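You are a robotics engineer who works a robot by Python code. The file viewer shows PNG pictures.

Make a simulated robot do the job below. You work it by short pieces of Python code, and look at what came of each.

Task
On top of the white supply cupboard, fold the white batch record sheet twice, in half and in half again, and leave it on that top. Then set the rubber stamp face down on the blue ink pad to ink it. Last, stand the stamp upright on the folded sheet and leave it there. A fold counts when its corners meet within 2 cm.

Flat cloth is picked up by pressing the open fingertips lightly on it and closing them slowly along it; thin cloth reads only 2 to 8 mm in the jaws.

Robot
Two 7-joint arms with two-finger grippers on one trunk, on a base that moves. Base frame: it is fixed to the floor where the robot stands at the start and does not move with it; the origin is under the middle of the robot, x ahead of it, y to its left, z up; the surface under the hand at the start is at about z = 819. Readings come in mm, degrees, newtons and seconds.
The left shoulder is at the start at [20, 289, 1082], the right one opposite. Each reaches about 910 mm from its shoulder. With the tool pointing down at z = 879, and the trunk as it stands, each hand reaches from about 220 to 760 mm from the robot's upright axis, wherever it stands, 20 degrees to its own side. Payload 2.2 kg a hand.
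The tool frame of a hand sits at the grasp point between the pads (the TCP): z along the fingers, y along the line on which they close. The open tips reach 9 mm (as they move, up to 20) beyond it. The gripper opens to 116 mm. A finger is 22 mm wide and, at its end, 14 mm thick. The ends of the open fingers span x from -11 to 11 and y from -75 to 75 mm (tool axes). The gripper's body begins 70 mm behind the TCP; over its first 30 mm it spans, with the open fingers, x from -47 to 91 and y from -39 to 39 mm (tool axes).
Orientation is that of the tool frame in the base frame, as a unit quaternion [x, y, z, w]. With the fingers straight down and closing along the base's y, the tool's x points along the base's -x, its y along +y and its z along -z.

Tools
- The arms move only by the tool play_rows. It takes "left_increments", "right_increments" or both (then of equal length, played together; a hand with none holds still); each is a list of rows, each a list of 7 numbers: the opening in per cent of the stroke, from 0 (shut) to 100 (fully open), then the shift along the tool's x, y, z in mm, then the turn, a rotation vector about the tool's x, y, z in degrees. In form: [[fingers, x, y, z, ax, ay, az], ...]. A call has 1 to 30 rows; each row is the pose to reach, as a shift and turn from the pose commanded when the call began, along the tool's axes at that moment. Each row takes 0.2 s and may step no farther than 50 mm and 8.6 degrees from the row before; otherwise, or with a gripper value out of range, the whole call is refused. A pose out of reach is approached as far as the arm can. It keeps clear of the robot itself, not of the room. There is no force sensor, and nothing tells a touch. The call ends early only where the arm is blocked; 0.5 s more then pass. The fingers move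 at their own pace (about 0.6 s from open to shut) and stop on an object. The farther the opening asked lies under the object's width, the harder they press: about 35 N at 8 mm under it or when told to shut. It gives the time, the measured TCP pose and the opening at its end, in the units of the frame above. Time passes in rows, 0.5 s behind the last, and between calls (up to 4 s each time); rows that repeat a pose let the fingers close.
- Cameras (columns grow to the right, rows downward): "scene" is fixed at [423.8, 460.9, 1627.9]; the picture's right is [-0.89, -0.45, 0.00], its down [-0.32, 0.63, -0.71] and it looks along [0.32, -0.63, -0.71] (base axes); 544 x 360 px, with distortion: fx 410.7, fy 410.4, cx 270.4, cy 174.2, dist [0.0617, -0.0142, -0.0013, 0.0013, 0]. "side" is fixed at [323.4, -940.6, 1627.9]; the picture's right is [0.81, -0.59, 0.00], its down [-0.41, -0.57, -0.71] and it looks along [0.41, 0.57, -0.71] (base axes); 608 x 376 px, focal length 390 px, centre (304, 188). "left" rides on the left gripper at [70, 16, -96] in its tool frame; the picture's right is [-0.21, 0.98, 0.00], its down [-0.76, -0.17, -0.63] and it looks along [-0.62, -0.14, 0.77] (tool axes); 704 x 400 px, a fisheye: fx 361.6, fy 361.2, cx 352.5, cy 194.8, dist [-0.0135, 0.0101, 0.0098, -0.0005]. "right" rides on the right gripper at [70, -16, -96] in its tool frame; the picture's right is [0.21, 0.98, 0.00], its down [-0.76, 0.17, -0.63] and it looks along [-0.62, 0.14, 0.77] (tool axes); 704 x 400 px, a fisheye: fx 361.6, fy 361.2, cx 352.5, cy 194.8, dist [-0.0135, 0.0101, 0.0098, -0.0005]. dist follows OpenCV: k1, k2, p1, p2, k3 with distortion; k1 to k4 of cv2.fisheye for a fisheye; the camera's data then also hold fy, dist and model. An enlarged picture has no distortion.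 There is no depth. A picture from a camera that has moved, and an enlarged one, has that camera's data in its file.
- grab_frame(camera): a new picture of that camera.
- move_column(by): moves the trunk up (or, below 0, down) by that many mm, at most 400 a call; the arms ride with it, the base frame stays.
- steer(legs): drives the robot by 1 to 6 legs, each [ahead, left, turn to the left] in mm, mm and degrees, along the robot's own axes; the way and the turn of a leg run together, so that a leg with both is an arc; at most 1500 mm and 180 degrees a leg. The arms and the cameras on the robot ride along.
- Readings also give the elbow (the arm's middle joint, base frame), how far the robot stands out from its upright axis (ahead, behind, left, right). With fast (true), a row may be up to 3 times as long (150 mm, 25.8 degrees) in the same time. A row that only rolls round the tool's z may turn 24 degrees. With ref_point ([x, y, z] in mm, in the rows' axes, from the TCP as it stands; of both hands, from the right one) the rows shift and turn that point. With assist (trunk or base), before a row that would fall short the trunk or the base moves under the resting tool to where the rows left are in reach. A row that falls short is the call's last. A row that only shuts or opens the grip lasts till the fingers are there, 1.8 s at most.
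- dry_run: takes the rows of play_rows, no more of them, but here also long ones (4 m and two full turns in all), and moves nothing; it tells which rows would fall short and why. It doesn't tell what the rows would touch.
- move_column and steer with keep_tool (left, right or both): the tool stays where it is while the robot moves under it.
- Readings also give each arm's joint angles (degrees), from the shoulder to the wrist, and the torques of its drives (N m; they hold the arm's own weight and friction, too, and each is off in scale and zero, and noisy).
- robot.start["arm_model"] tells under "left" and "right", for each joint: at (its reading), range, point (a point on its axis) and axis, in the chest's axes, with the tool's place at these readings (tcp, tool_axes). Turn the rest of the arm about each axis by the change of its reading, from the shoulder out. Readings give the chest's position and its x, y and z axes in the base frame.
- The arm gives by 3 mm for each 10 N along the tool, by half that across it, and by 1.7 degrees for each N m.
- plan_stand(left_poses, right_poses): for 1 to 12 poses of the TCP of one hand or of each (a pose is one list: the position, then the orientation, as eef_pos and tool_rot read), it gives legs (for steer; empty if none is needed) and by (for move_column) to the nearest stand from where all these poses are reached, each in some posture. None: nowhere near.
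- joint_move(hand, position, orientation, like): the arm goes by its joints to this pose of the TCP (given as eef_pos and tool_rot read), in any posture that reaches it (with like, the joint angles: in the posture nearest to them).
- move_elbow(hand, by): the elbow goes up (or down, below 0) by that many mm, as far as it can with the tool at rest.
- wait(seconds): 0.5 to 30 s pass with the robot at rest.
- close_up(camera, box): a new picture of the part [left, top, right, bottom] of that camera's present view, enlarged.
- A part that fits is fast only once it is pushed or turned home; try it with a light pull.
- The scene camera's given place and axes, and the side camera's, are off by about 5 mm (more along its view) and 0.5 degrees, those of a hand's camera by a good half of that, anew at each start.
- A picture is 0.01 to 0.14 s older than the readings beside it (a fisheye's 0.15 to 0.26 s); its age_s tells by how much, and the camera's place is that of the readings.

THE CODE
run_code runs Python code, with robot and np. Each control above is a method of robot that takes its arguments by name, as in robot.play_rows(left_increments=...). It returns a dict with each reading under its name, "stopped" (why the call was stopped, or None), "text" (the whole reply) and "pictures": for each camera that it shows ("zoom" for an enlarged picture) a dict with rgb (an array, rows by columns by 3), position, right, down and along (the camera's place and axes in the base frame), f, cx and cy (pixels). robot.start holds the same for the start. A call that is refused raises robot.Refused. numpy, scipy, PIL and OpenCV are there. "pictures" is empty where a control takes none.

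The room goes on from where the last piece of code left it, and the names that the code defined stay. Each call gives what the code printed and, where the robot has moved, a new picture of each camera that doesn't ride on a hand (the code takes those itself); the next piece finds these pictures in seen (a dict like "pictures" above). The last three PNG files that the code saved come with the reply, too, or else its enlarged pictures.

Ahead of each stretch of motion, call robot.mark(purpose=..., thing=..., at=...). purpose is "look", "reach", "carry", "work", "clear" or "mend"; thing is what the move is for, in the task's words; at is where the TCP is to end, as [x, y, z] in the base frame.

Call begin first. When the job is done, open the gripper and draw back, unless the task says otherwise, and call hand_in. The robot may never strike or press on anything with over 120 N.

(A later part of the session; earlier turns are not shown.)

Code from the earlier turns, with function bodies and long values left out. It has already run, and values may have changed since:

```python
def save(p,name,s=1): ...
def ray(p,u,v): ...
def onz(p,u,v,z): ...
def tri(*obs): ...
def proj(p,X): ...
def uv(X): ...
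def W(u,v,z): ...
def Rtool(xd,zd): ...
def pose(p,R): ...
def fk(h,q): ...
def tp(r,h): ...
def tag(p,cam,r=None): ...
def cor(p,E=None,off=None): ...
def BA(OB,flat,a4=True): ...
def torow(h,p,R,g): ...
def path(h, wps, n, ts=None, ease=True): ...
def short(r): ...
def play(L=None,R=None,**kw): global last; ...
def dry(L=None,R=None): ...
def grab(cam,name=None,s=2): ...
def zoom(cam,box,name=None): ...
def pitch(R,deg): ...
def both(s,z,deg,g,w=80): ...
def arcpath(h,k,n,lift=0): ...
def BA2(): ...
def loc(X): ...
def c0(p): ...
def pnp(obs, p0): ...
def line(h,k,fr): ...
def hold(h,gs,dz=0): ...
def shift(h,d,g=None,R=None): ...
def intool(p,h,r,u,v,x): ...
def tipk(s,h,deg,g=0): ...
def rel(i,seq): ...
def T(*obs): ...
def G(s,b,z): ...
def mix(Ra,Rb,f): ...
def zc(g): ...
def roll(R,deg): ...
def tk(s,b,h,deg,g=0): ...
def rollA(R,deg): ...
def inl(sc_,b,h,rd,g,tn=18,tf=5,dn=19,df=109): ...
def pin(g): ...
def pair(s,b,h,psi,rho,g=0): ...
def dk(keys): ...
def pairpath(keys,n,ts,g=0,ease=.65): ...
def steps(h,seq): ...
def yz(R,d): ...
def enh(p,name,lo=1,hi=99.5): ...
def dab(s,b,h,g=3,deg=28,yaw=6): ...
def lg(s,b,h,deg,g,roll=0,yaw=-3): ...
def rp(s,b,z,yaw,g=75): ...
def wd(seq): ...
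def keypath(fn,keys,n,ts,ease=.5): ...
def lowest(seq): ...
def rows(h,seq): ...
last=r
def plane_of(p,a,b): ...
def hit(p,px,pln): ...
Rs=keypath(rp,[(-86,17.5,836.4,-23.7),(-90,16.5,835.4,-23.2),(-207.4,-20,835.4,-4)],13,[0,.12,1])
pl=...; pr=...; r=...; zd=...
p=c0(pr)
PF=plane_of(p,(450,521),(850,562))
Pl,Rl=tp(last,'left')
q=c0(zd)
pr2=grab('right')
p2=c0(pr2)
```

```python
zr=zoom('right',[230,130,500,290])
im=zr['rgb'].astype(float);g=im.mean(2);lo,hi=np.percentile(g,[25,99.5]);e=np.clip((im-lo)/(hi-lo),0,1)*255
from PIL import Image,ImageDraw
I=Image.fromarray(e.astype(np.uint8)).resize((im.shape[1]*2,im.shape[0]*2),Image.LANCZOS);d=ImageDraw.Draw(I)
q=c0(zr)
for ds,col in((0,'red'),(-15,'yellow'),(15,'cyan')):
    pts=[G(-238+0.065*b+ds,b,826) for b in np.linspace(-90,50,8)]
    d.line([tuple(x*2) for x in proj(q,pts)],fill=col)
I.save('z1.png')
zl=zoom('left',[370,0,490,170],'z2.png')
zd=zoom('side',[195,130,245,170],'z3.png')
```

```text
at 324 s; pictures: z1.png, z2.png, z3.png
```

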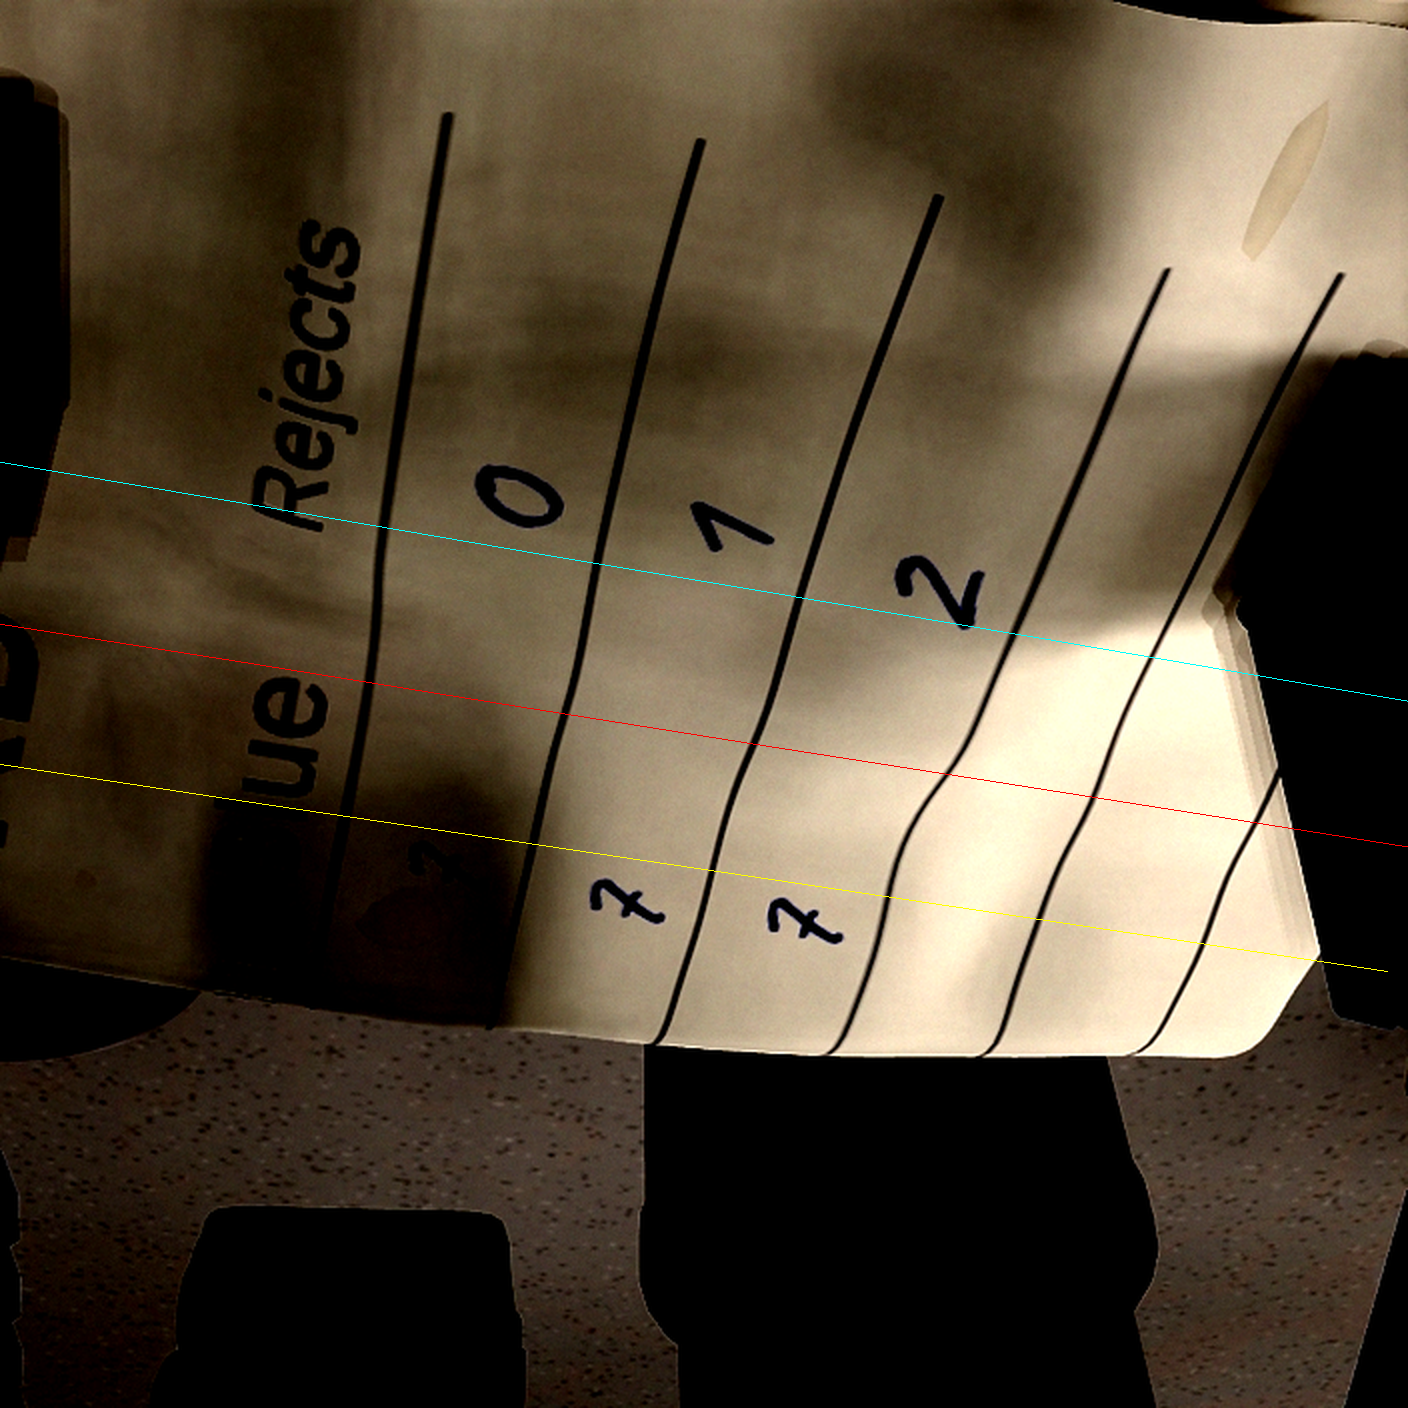

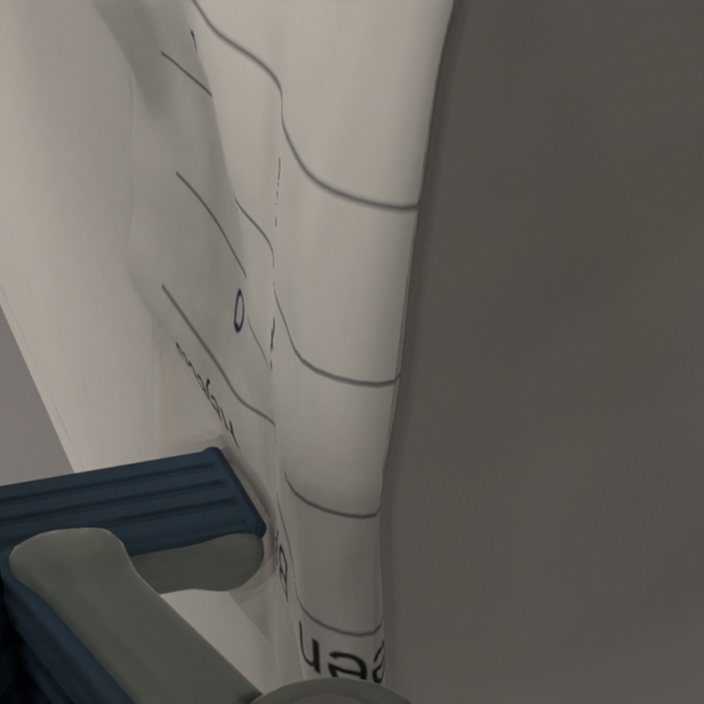

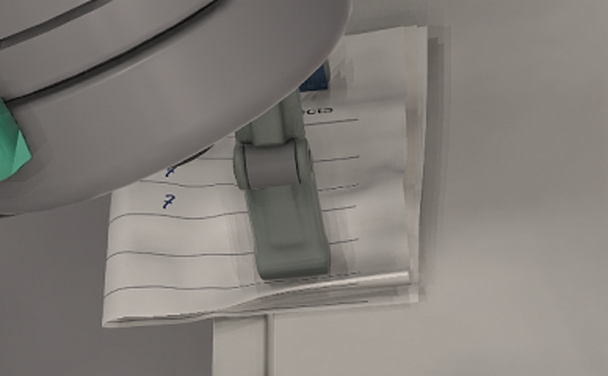

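```python
Lp=keypath(lg,[(-258,0,44,79,0,180,5),(-256,1,20,80,0,180,5),(-251,2,-7,81,0,180,5)],8,[0,1,2.2])
Rs=[rp(-207.4,-20,z,-4) for z in (834.4,833.5,833.3,833.3,833.3,833.3,833.3,833.3)]
r=dry(Lp,Rs)
if 'every row is in reach' in r['text']:
    robot.mark(purpose='work',thing='batch record sheet',at=[float(x) for x in Lp[-1][0]])
    r=play(Lp,Rs)
    pr=grab('right','r.png');pl=grab('left','l.png');zd=zoom('side',[195,130,245,170],'z3.png')
```

```text
every row is in reach
left [628.8  69.  817.2] err [-0.11 -2.08  2.23] rot err [0.   0.05 0.23] gap 0.0 q [105.8, -20.1, 27.5, 135.0, 28.1, 116.1, 83.8] tq [18.07, 5.79, 4.23, 3.08, -0.17, 1.12, 0.07]
right [675.9  28.  837.9] err [-2.48 -0.09  4.6 ] rot err [ 0.08 -0.14 -0.08] gap 85.4 q [104.8, -2.7, 68.7, 86.2, -72.9, -69.6, -84.5] tq [24.15, 4.01, 6.8, -2.51, -0.27, 0.07, -0.07]
stopped None clock 325.9 chest [230.5, 69.7, 1073.3]
at 326 s; pictures: scene, side, r.png, l.png, z3.png
```

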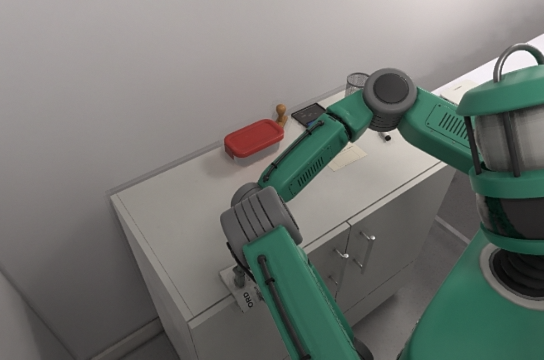

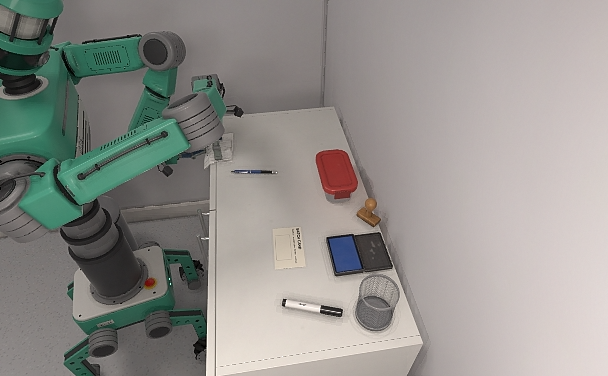

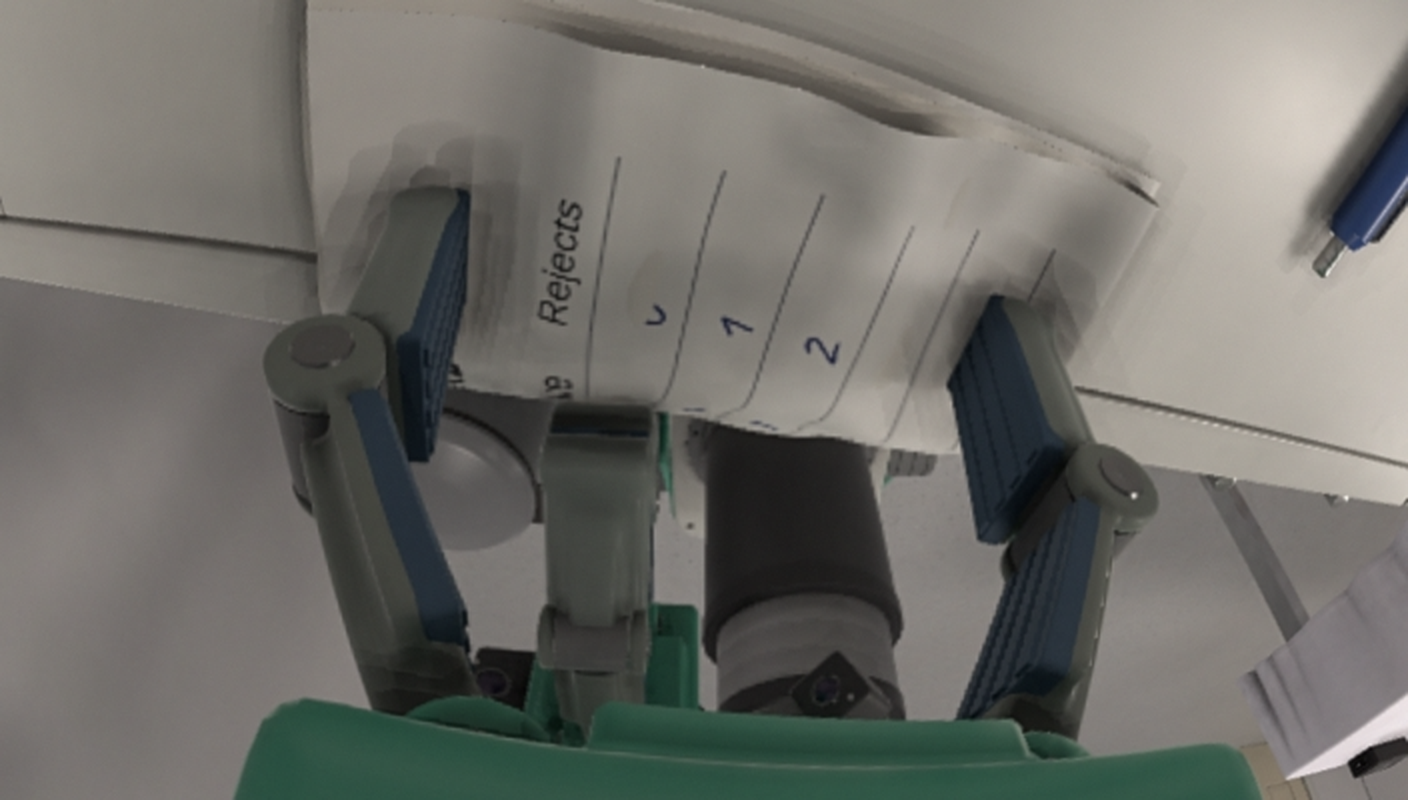

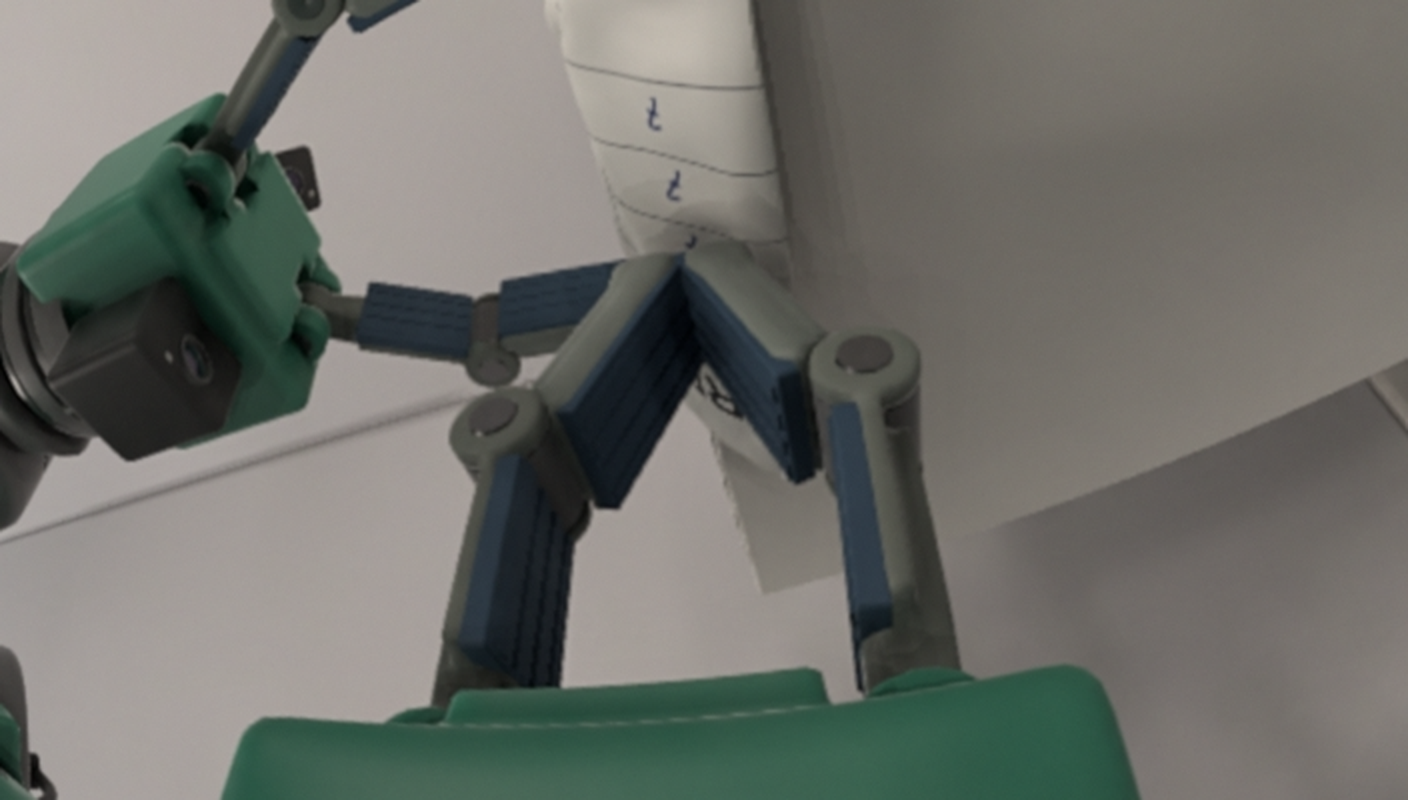

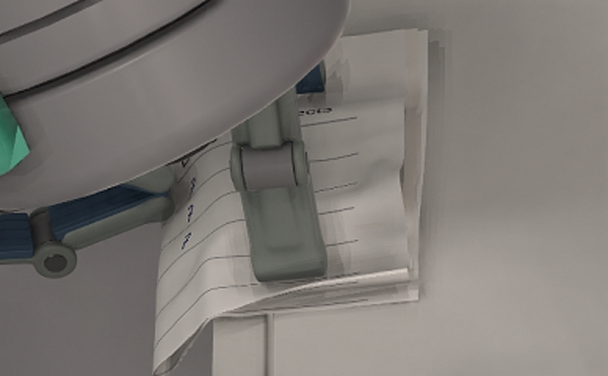

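```python
Lp=keypath(lg,[(-251,2,-7,81,0,180,5),(-256,1,12,80,0,180,5),(-258,0,36,79,0,180,5)],5,[0,1,2.1])
r=dry(Lp)
if 'every row is in reach' in r['text']:
    robot.mark(purpose='clear',thing='batch record sheet',at=[float(x) for x in Lp[-1][0]])
    r=play(Lp)
    pr=grab('right','r.png');pl=grab('left','l.png');zd=zoom('side',[195,130,245,170],'z3.png')
```

```text
every row is in reach
left [621.7  71.4 861.4] err [-0.09 -0.52  2.77] rot err [-0.24 -0.16  0.11] gap 0.0 q [114.2, -17.1, 34.2, 141.7, 31.3, 113.6, 81.6] tq [17.77, 6.74, 4.47, 2.42, -0.17, 1.25, -0.01]
right [676.1  27.8 837.9] err [-2.28 -0.29  4.6 ] rot err [ 0.11 -0.03 -0.08] gap 85.4 q [105.0, -2.7, 68.8, 86.2, -72.8, -69.8, -84.5] tq [24.18, 3.69, 6.73, -2.42, -0.19, 0.18, -0.05]
stopped None clock 328.0 chest [230.7, 71.1, 1070.6]
at 328 s; pictures: scene, side, r.png, l.png, z3.png
```

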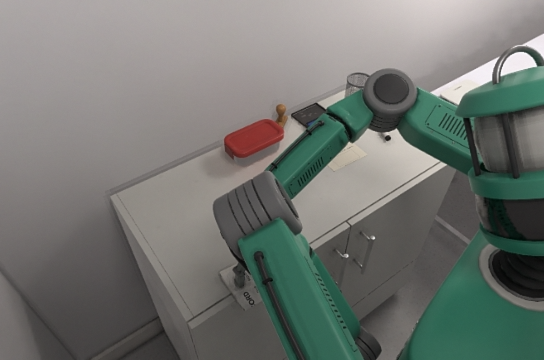

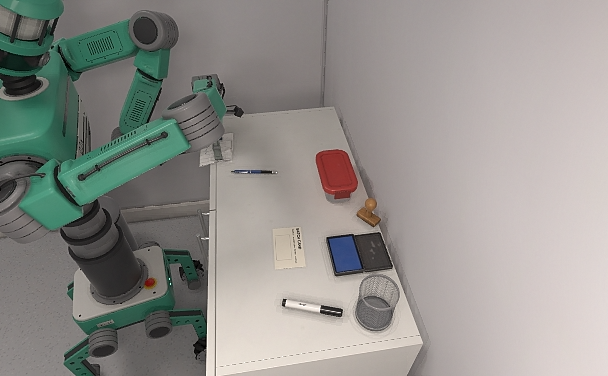

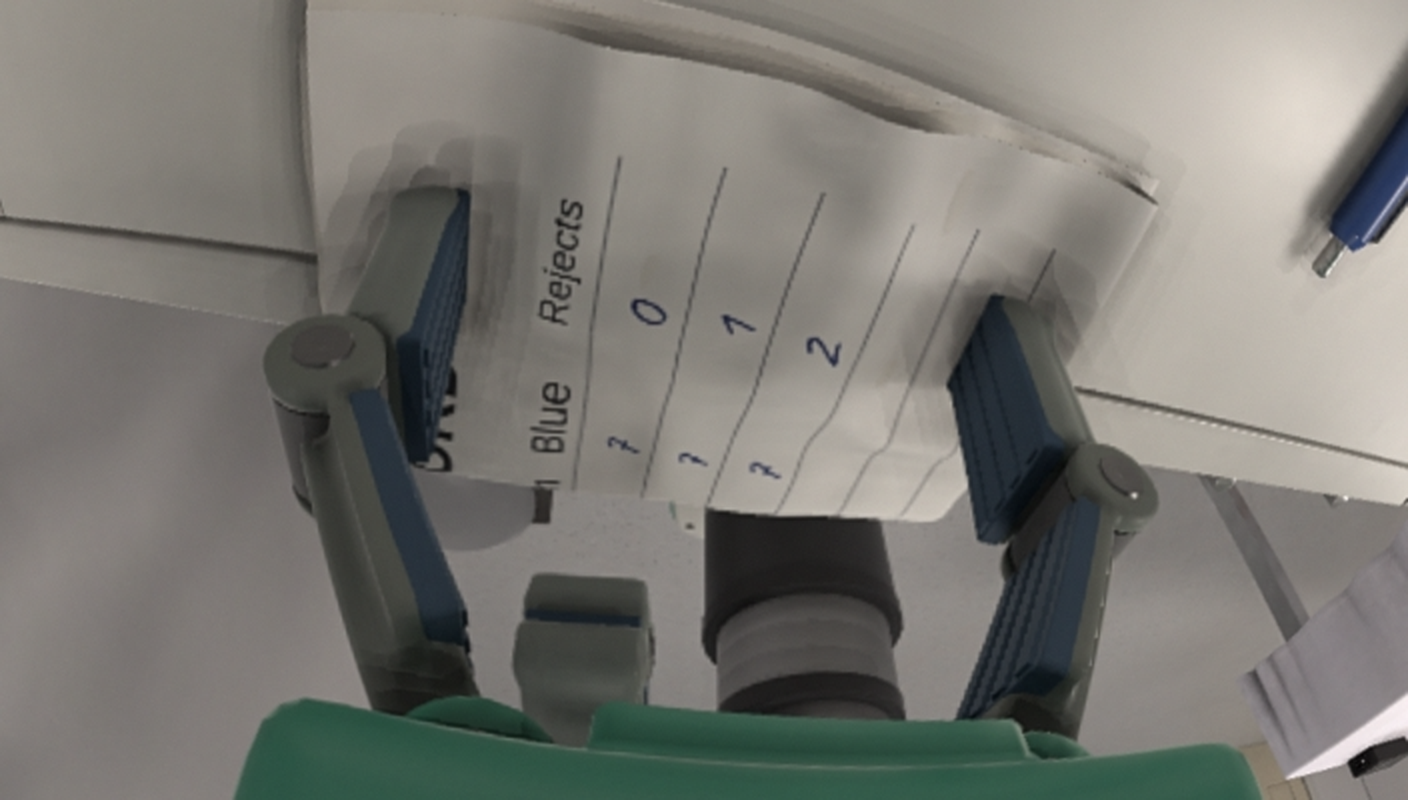

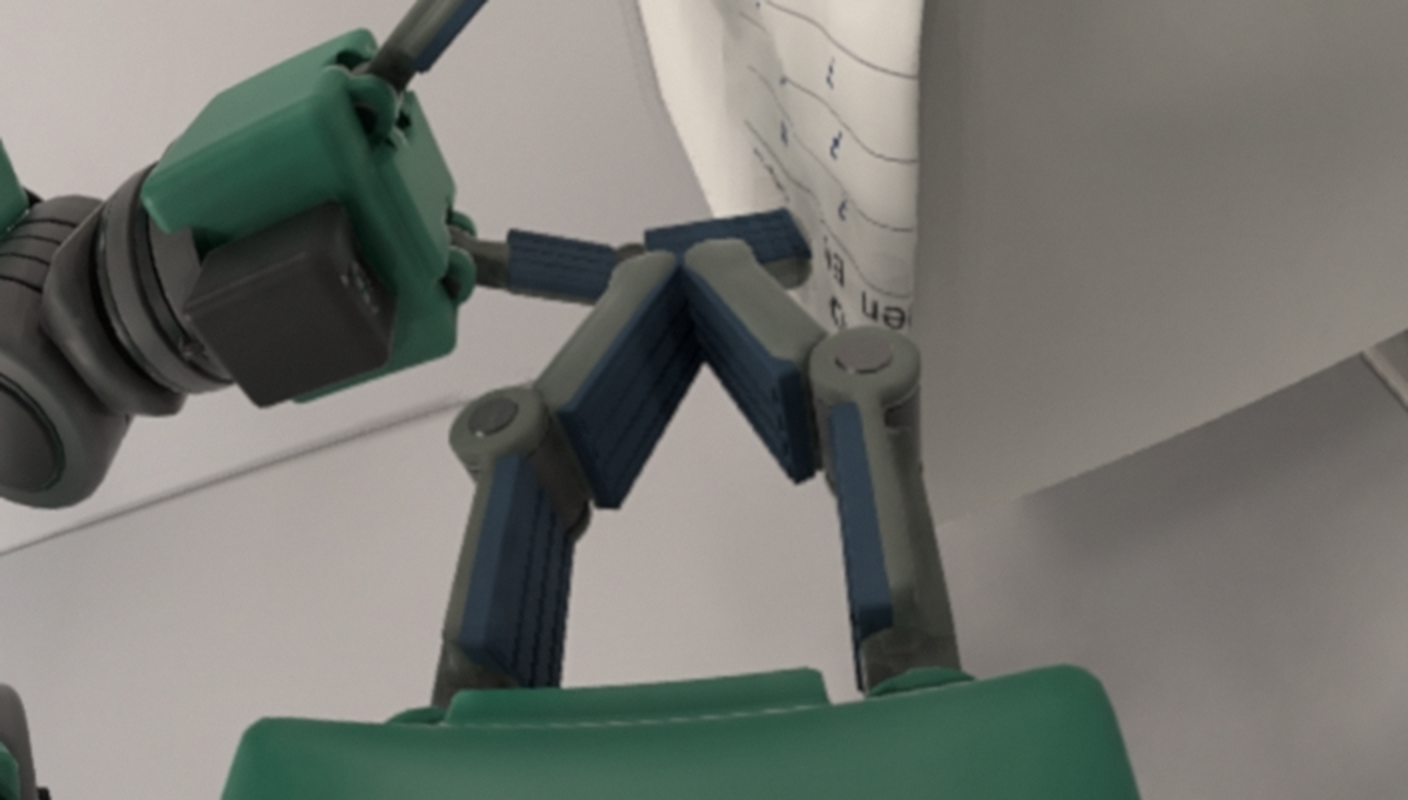

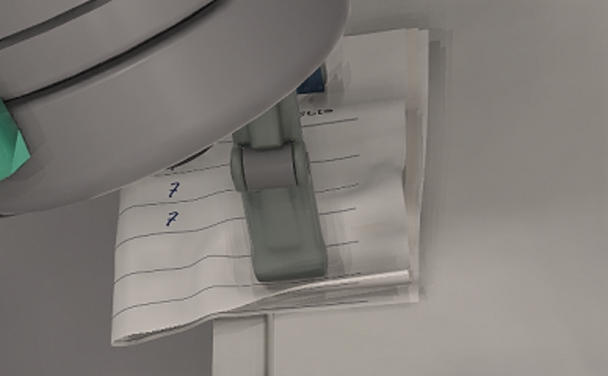

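```python
Rs=keypath(rp,[(-207.4,-20,833.3,-4),(-204,-20,835,-4),(-122,-12,835.4,-4)],10,[0,.15,1])
print(steps('right',Rs));r=dry(R=Rs)
if 'every row is in reach' in r['text']:
    robot.mark(purpose='carry',thing='batch record sheet',at=[float(x) for x in Rs[-1][0]])
    r=play(R=Rs)
    pr=grab('right','r.png');pl=grab('left','l.png');zd=zoom('side',[215,125,275,170],'z3.png')
```

```text
(np.float64(13.8), np.float64(0.0))
every row is in reach
left [621.9  71.4 861.5] err [ 0.11 -0.52  2.87] rot err [-0.17 -0.11  0.15] gap 0.0 q [115.0, -16.8, 34.8, 142.2, 31.6, 113.4, 81.3] tq [16.75, 5.67, 3.87, 1.82, -0.28, 1.45, 0.09]
right [759.5   1.6 837.7] err [-0.67 -0.65  2.3 ] rot err [ 0.22 -0.05 -0.19] gap 85.4 q [101.3, -5.4, 69.1, 66.9, -70.6, -74.6, -99.9] tq [28.74, 3.67, 7.67, -2.54, -0.16, 0.2, -0.03]
stopped None clock 330.6 chest [231.7, 70.2, 1066.1]
at 331 s; pictures: scene, side, r.png, l.png, z3.png
```

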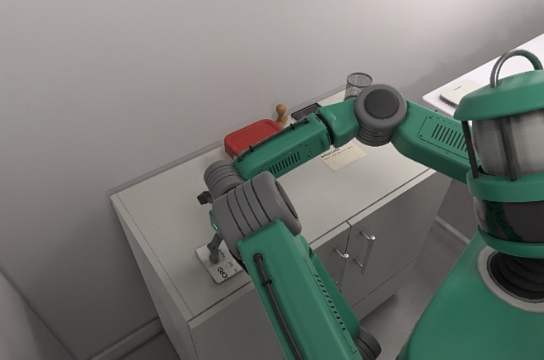

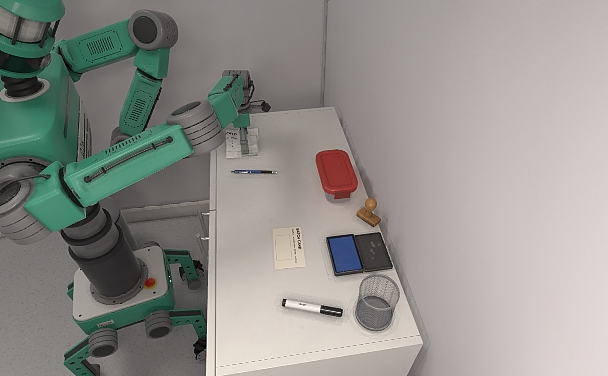

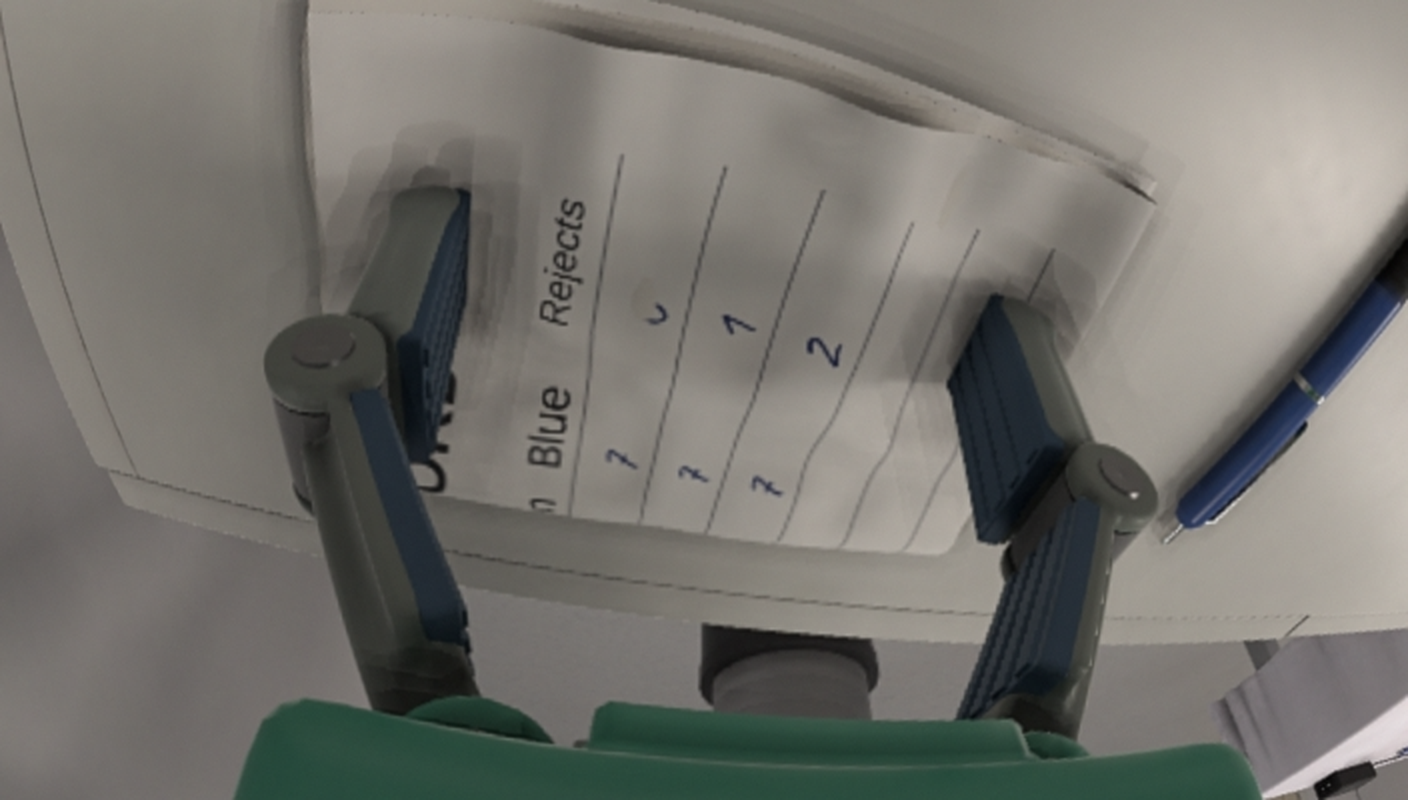

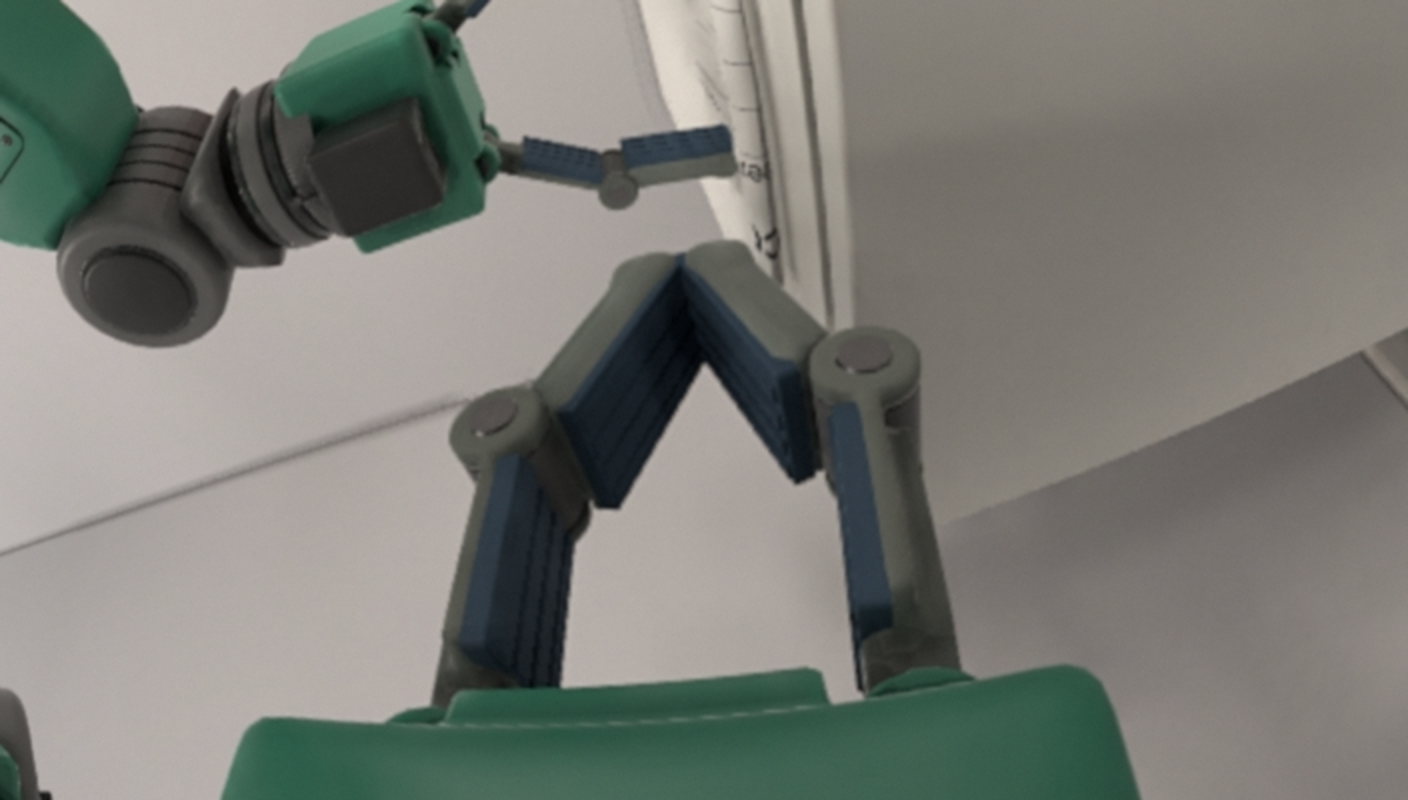

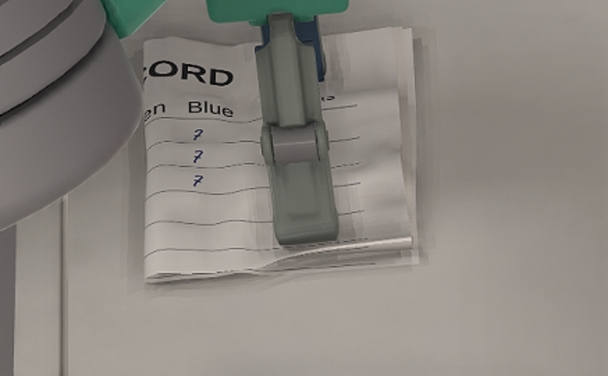

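```python
Rs=path('right',[rp(-122,-12,862,-4,75),rp(-105,-35,905,-25,68),rp(-62,-105,935,-78,58)],13,[0.9,1.8,3.6])
print(steps('right',Rs));r=dry(R=Rs)
if 'every row is in reach' in r['text'] and steps('right',Rs)[1]<8.6:
    robot.mark(purpose='clear',thing='batch record sheet',at=[float(x) for x in Rs[-1][0]])
    r=play(R=Rs)
    pr=grab('right','r.png');zs=zoom('scene',[180,230,250,290],'z1.png');zd=zoom('side',[215,120,275,166],'z3.png')
```

```text
(np.float64(23.9), np.float64(10.6))
every row is in reach
at 331 s; pictures: scene, side
```

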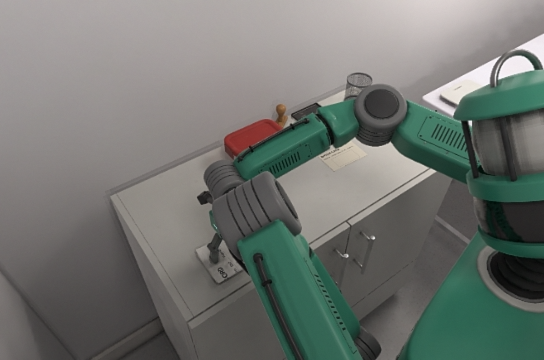

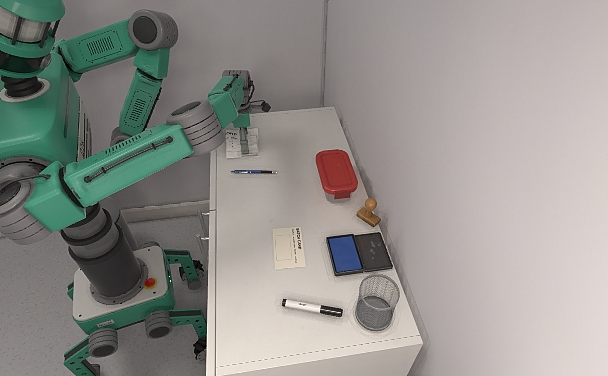

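```python
Rs=path('right',[rp(-122,-12,862,-4,75),rp(-105,-35,905,-25,68),rp(-62,-105,935,-78,58)],16,[0.9,1.8,3.9])
print(steps('right',Rs))
if steps('right',Rs)[1]<8.6:
    robot.mark(purpose='clear',thing='batch record sheet',at=[float(x) for x in Rs[-1][0]])
    r=play(R=Rs)
    pr=grab('right','r.png');zs=zoom('scene',[180,230,250,290],'z1.png');zd=zoom('side',[215,120,275,166],'z3.png')
```

```text
(np.float64(20.8), np.float64(8.1))
left [621.6  71.  861. ] err [-0.19 -0.92  2.37] rot err [-0.06 -0.13  0.03] gap 0.0 q [114.8, -16.8, 34.8, 142.2, 31.6, 113.6, 81.4] tq [17.78, 6.35, 4.26, 1.91, -0.14, 1.33, 0.05]
right [ 777.9 -105.1  937.3] err [-1.39  1.66  2.3 ] rot err [ 0.23 -0.1  -0.15] gap 65.0 q [113.5, 4.7, 64.0, 68.6, -59.0, -78.1, -38.3] tq [29.85, 3.48, 7.46, -5.51, -0.12, 0.05, 0.02]
stopped None clock 335.0 chest [232.3, 68.2, 1066.5]
at 335 s; pictures: scene, side, r.png, z1.png, z3.png
```

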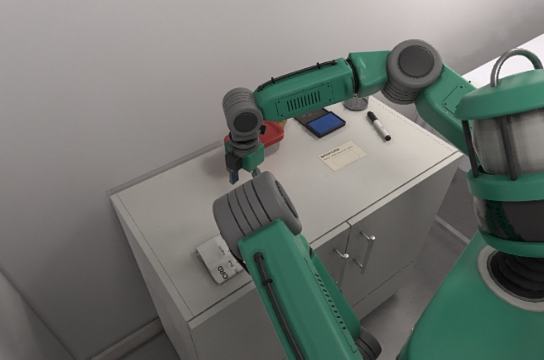

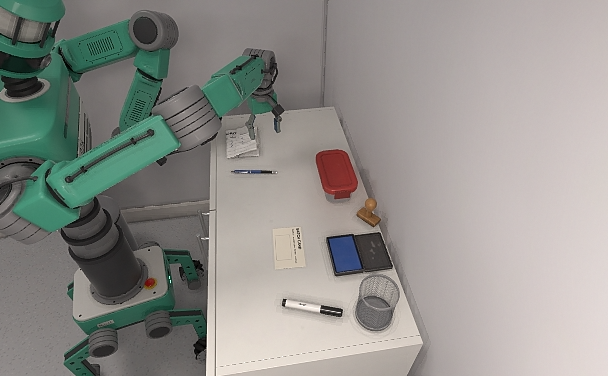

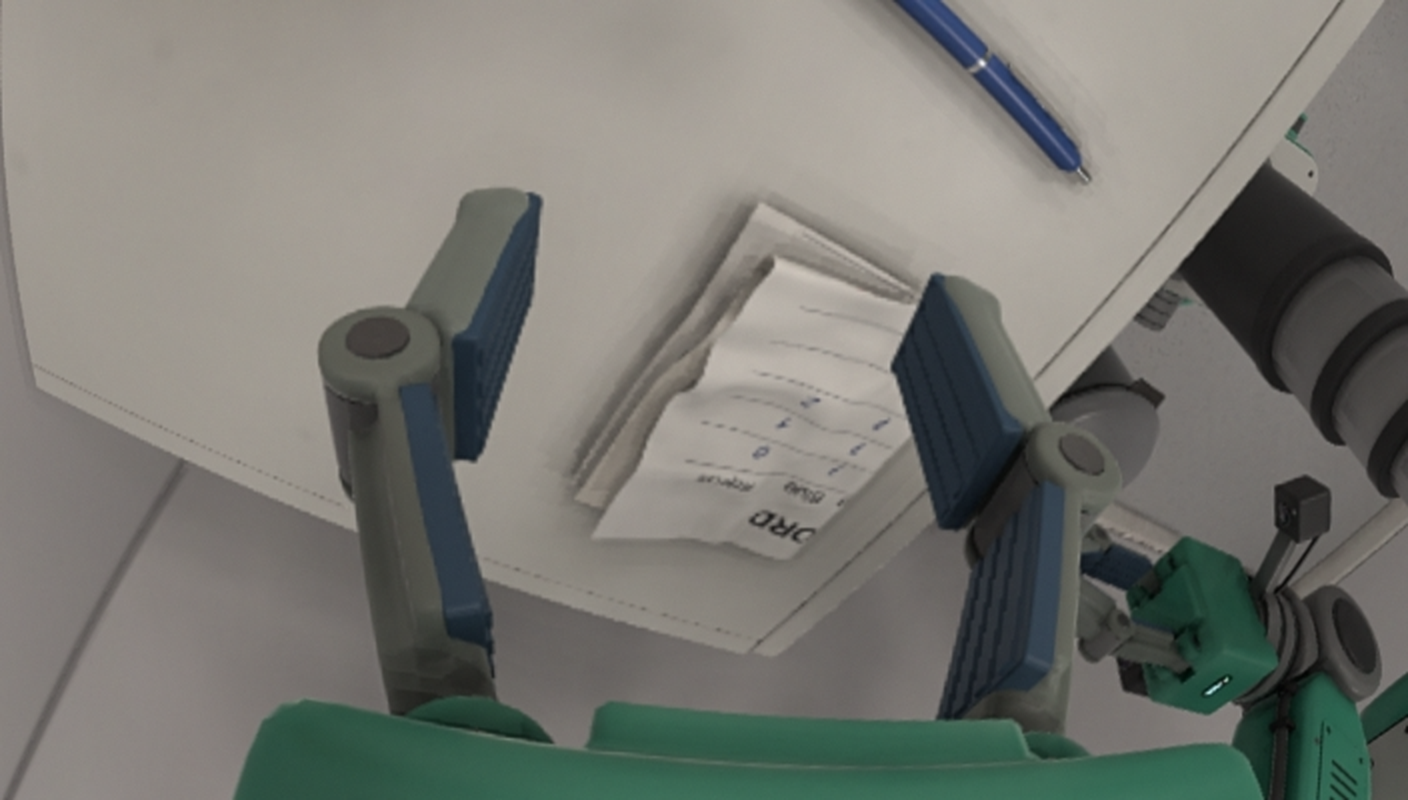

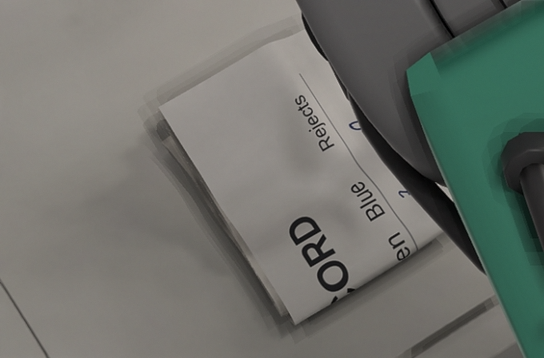

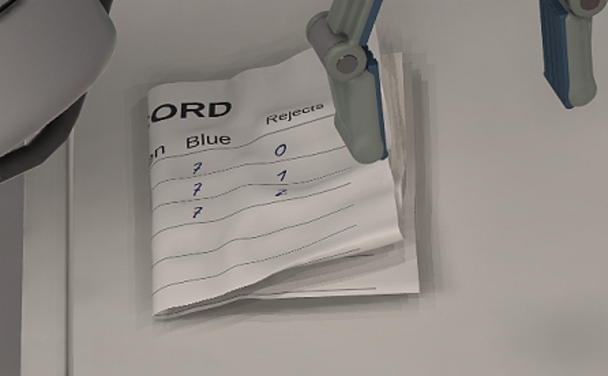

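```python
print('L1',T((pr,592/2,539/2),(zs,159,107)))
print('tubeU',T((pr,772/2,258/2),(zd,402,238)), 'tubeL',T((pr,760/2,202/2),(zd,419,293)))
print('tubeL on z',loc(onz(c0(zd),419,293,822)),loc(onz(c0(pr),380,101,822)))
zr=zoom('right',[265,205,345,285],'z1.png')
zs2=zoom('scene',[192,240,216,262],'z2.png')
zr2=zoom('right',[345,85,475,165],'z3.png')
```

```text
L1 (array([-82.91,  56.66, 849.72]), [0.6, 0.6])
tubeU (array([-90.74, -77.18, 840.89]), [2.3, 2.3]) tubeL (array([-86.61, -81.47, 815.45]), [1.9, 1.9])
tubeL on z [-85.6  -90.81 822.  ] [-86.73 -83.05 822.  ]
at 335 s; pictures: z1.png, z2.png, z3.png
```

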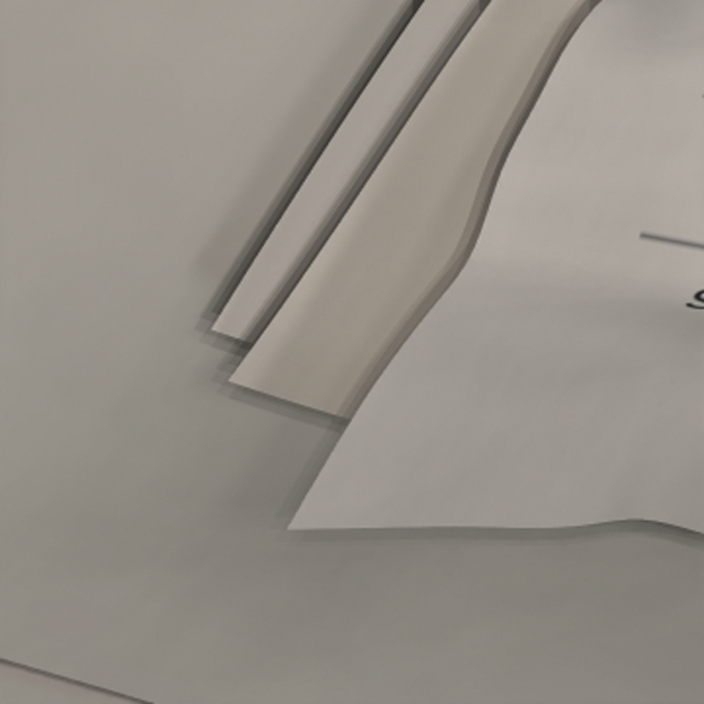

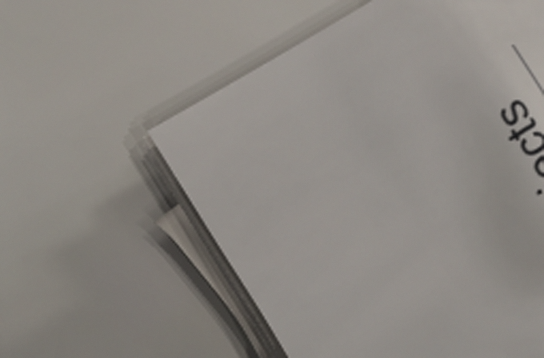

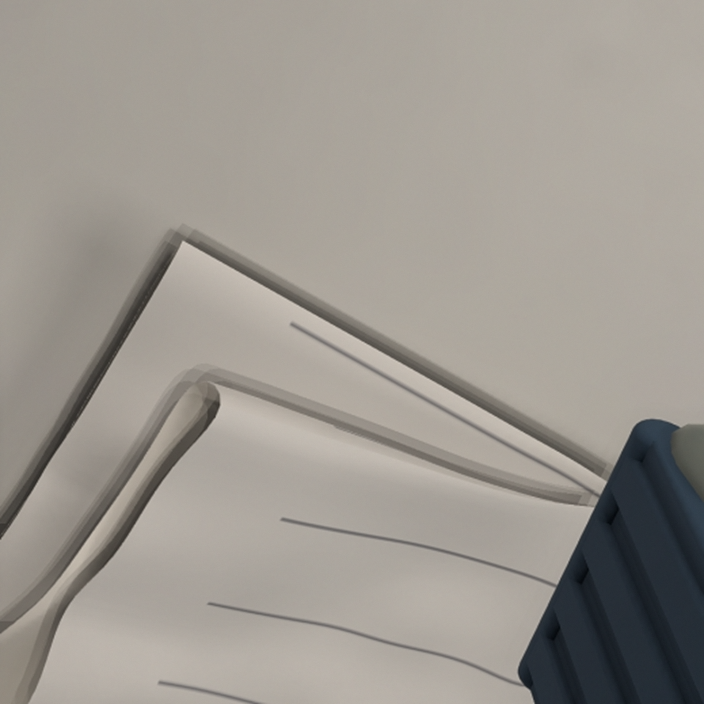

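```python
def over(pic,name,lines,sc=2,pc=(5,99.7)):
    im=pic['rgb'].astype(float);g=im.mean(2);lo,hi=np.percentile(g,pc);e=np.clip((im-lo)/(hi-lo),0,1)*255
    I=Image.fromarray(e.astype(np.uint8)).resize((im.shape[1]*sc,im.shape[0]*sc),Image.LANCZOS);d=ImageDraw.Draw(I)
    for pts,col in lines: d.line([tuple((x+.5)*sc) for x in proj(c0(pic),pts)],fill=col)
    I.save(name)
za=zoom('side',[226,126,262,160]);over(za,'z1.png',[],pc=(15,99.7))
zb=zoom('right',[330,180,470,290]);over(zb,'z2.png',[],pc=(20,99.7))
zl=zoom('left',[340,0,440,150]);over(zl,'z3.png',[],pc=(10,99.7))
```

```text
at 335 s; pictures: z1.png, z2.png, z3.png
```

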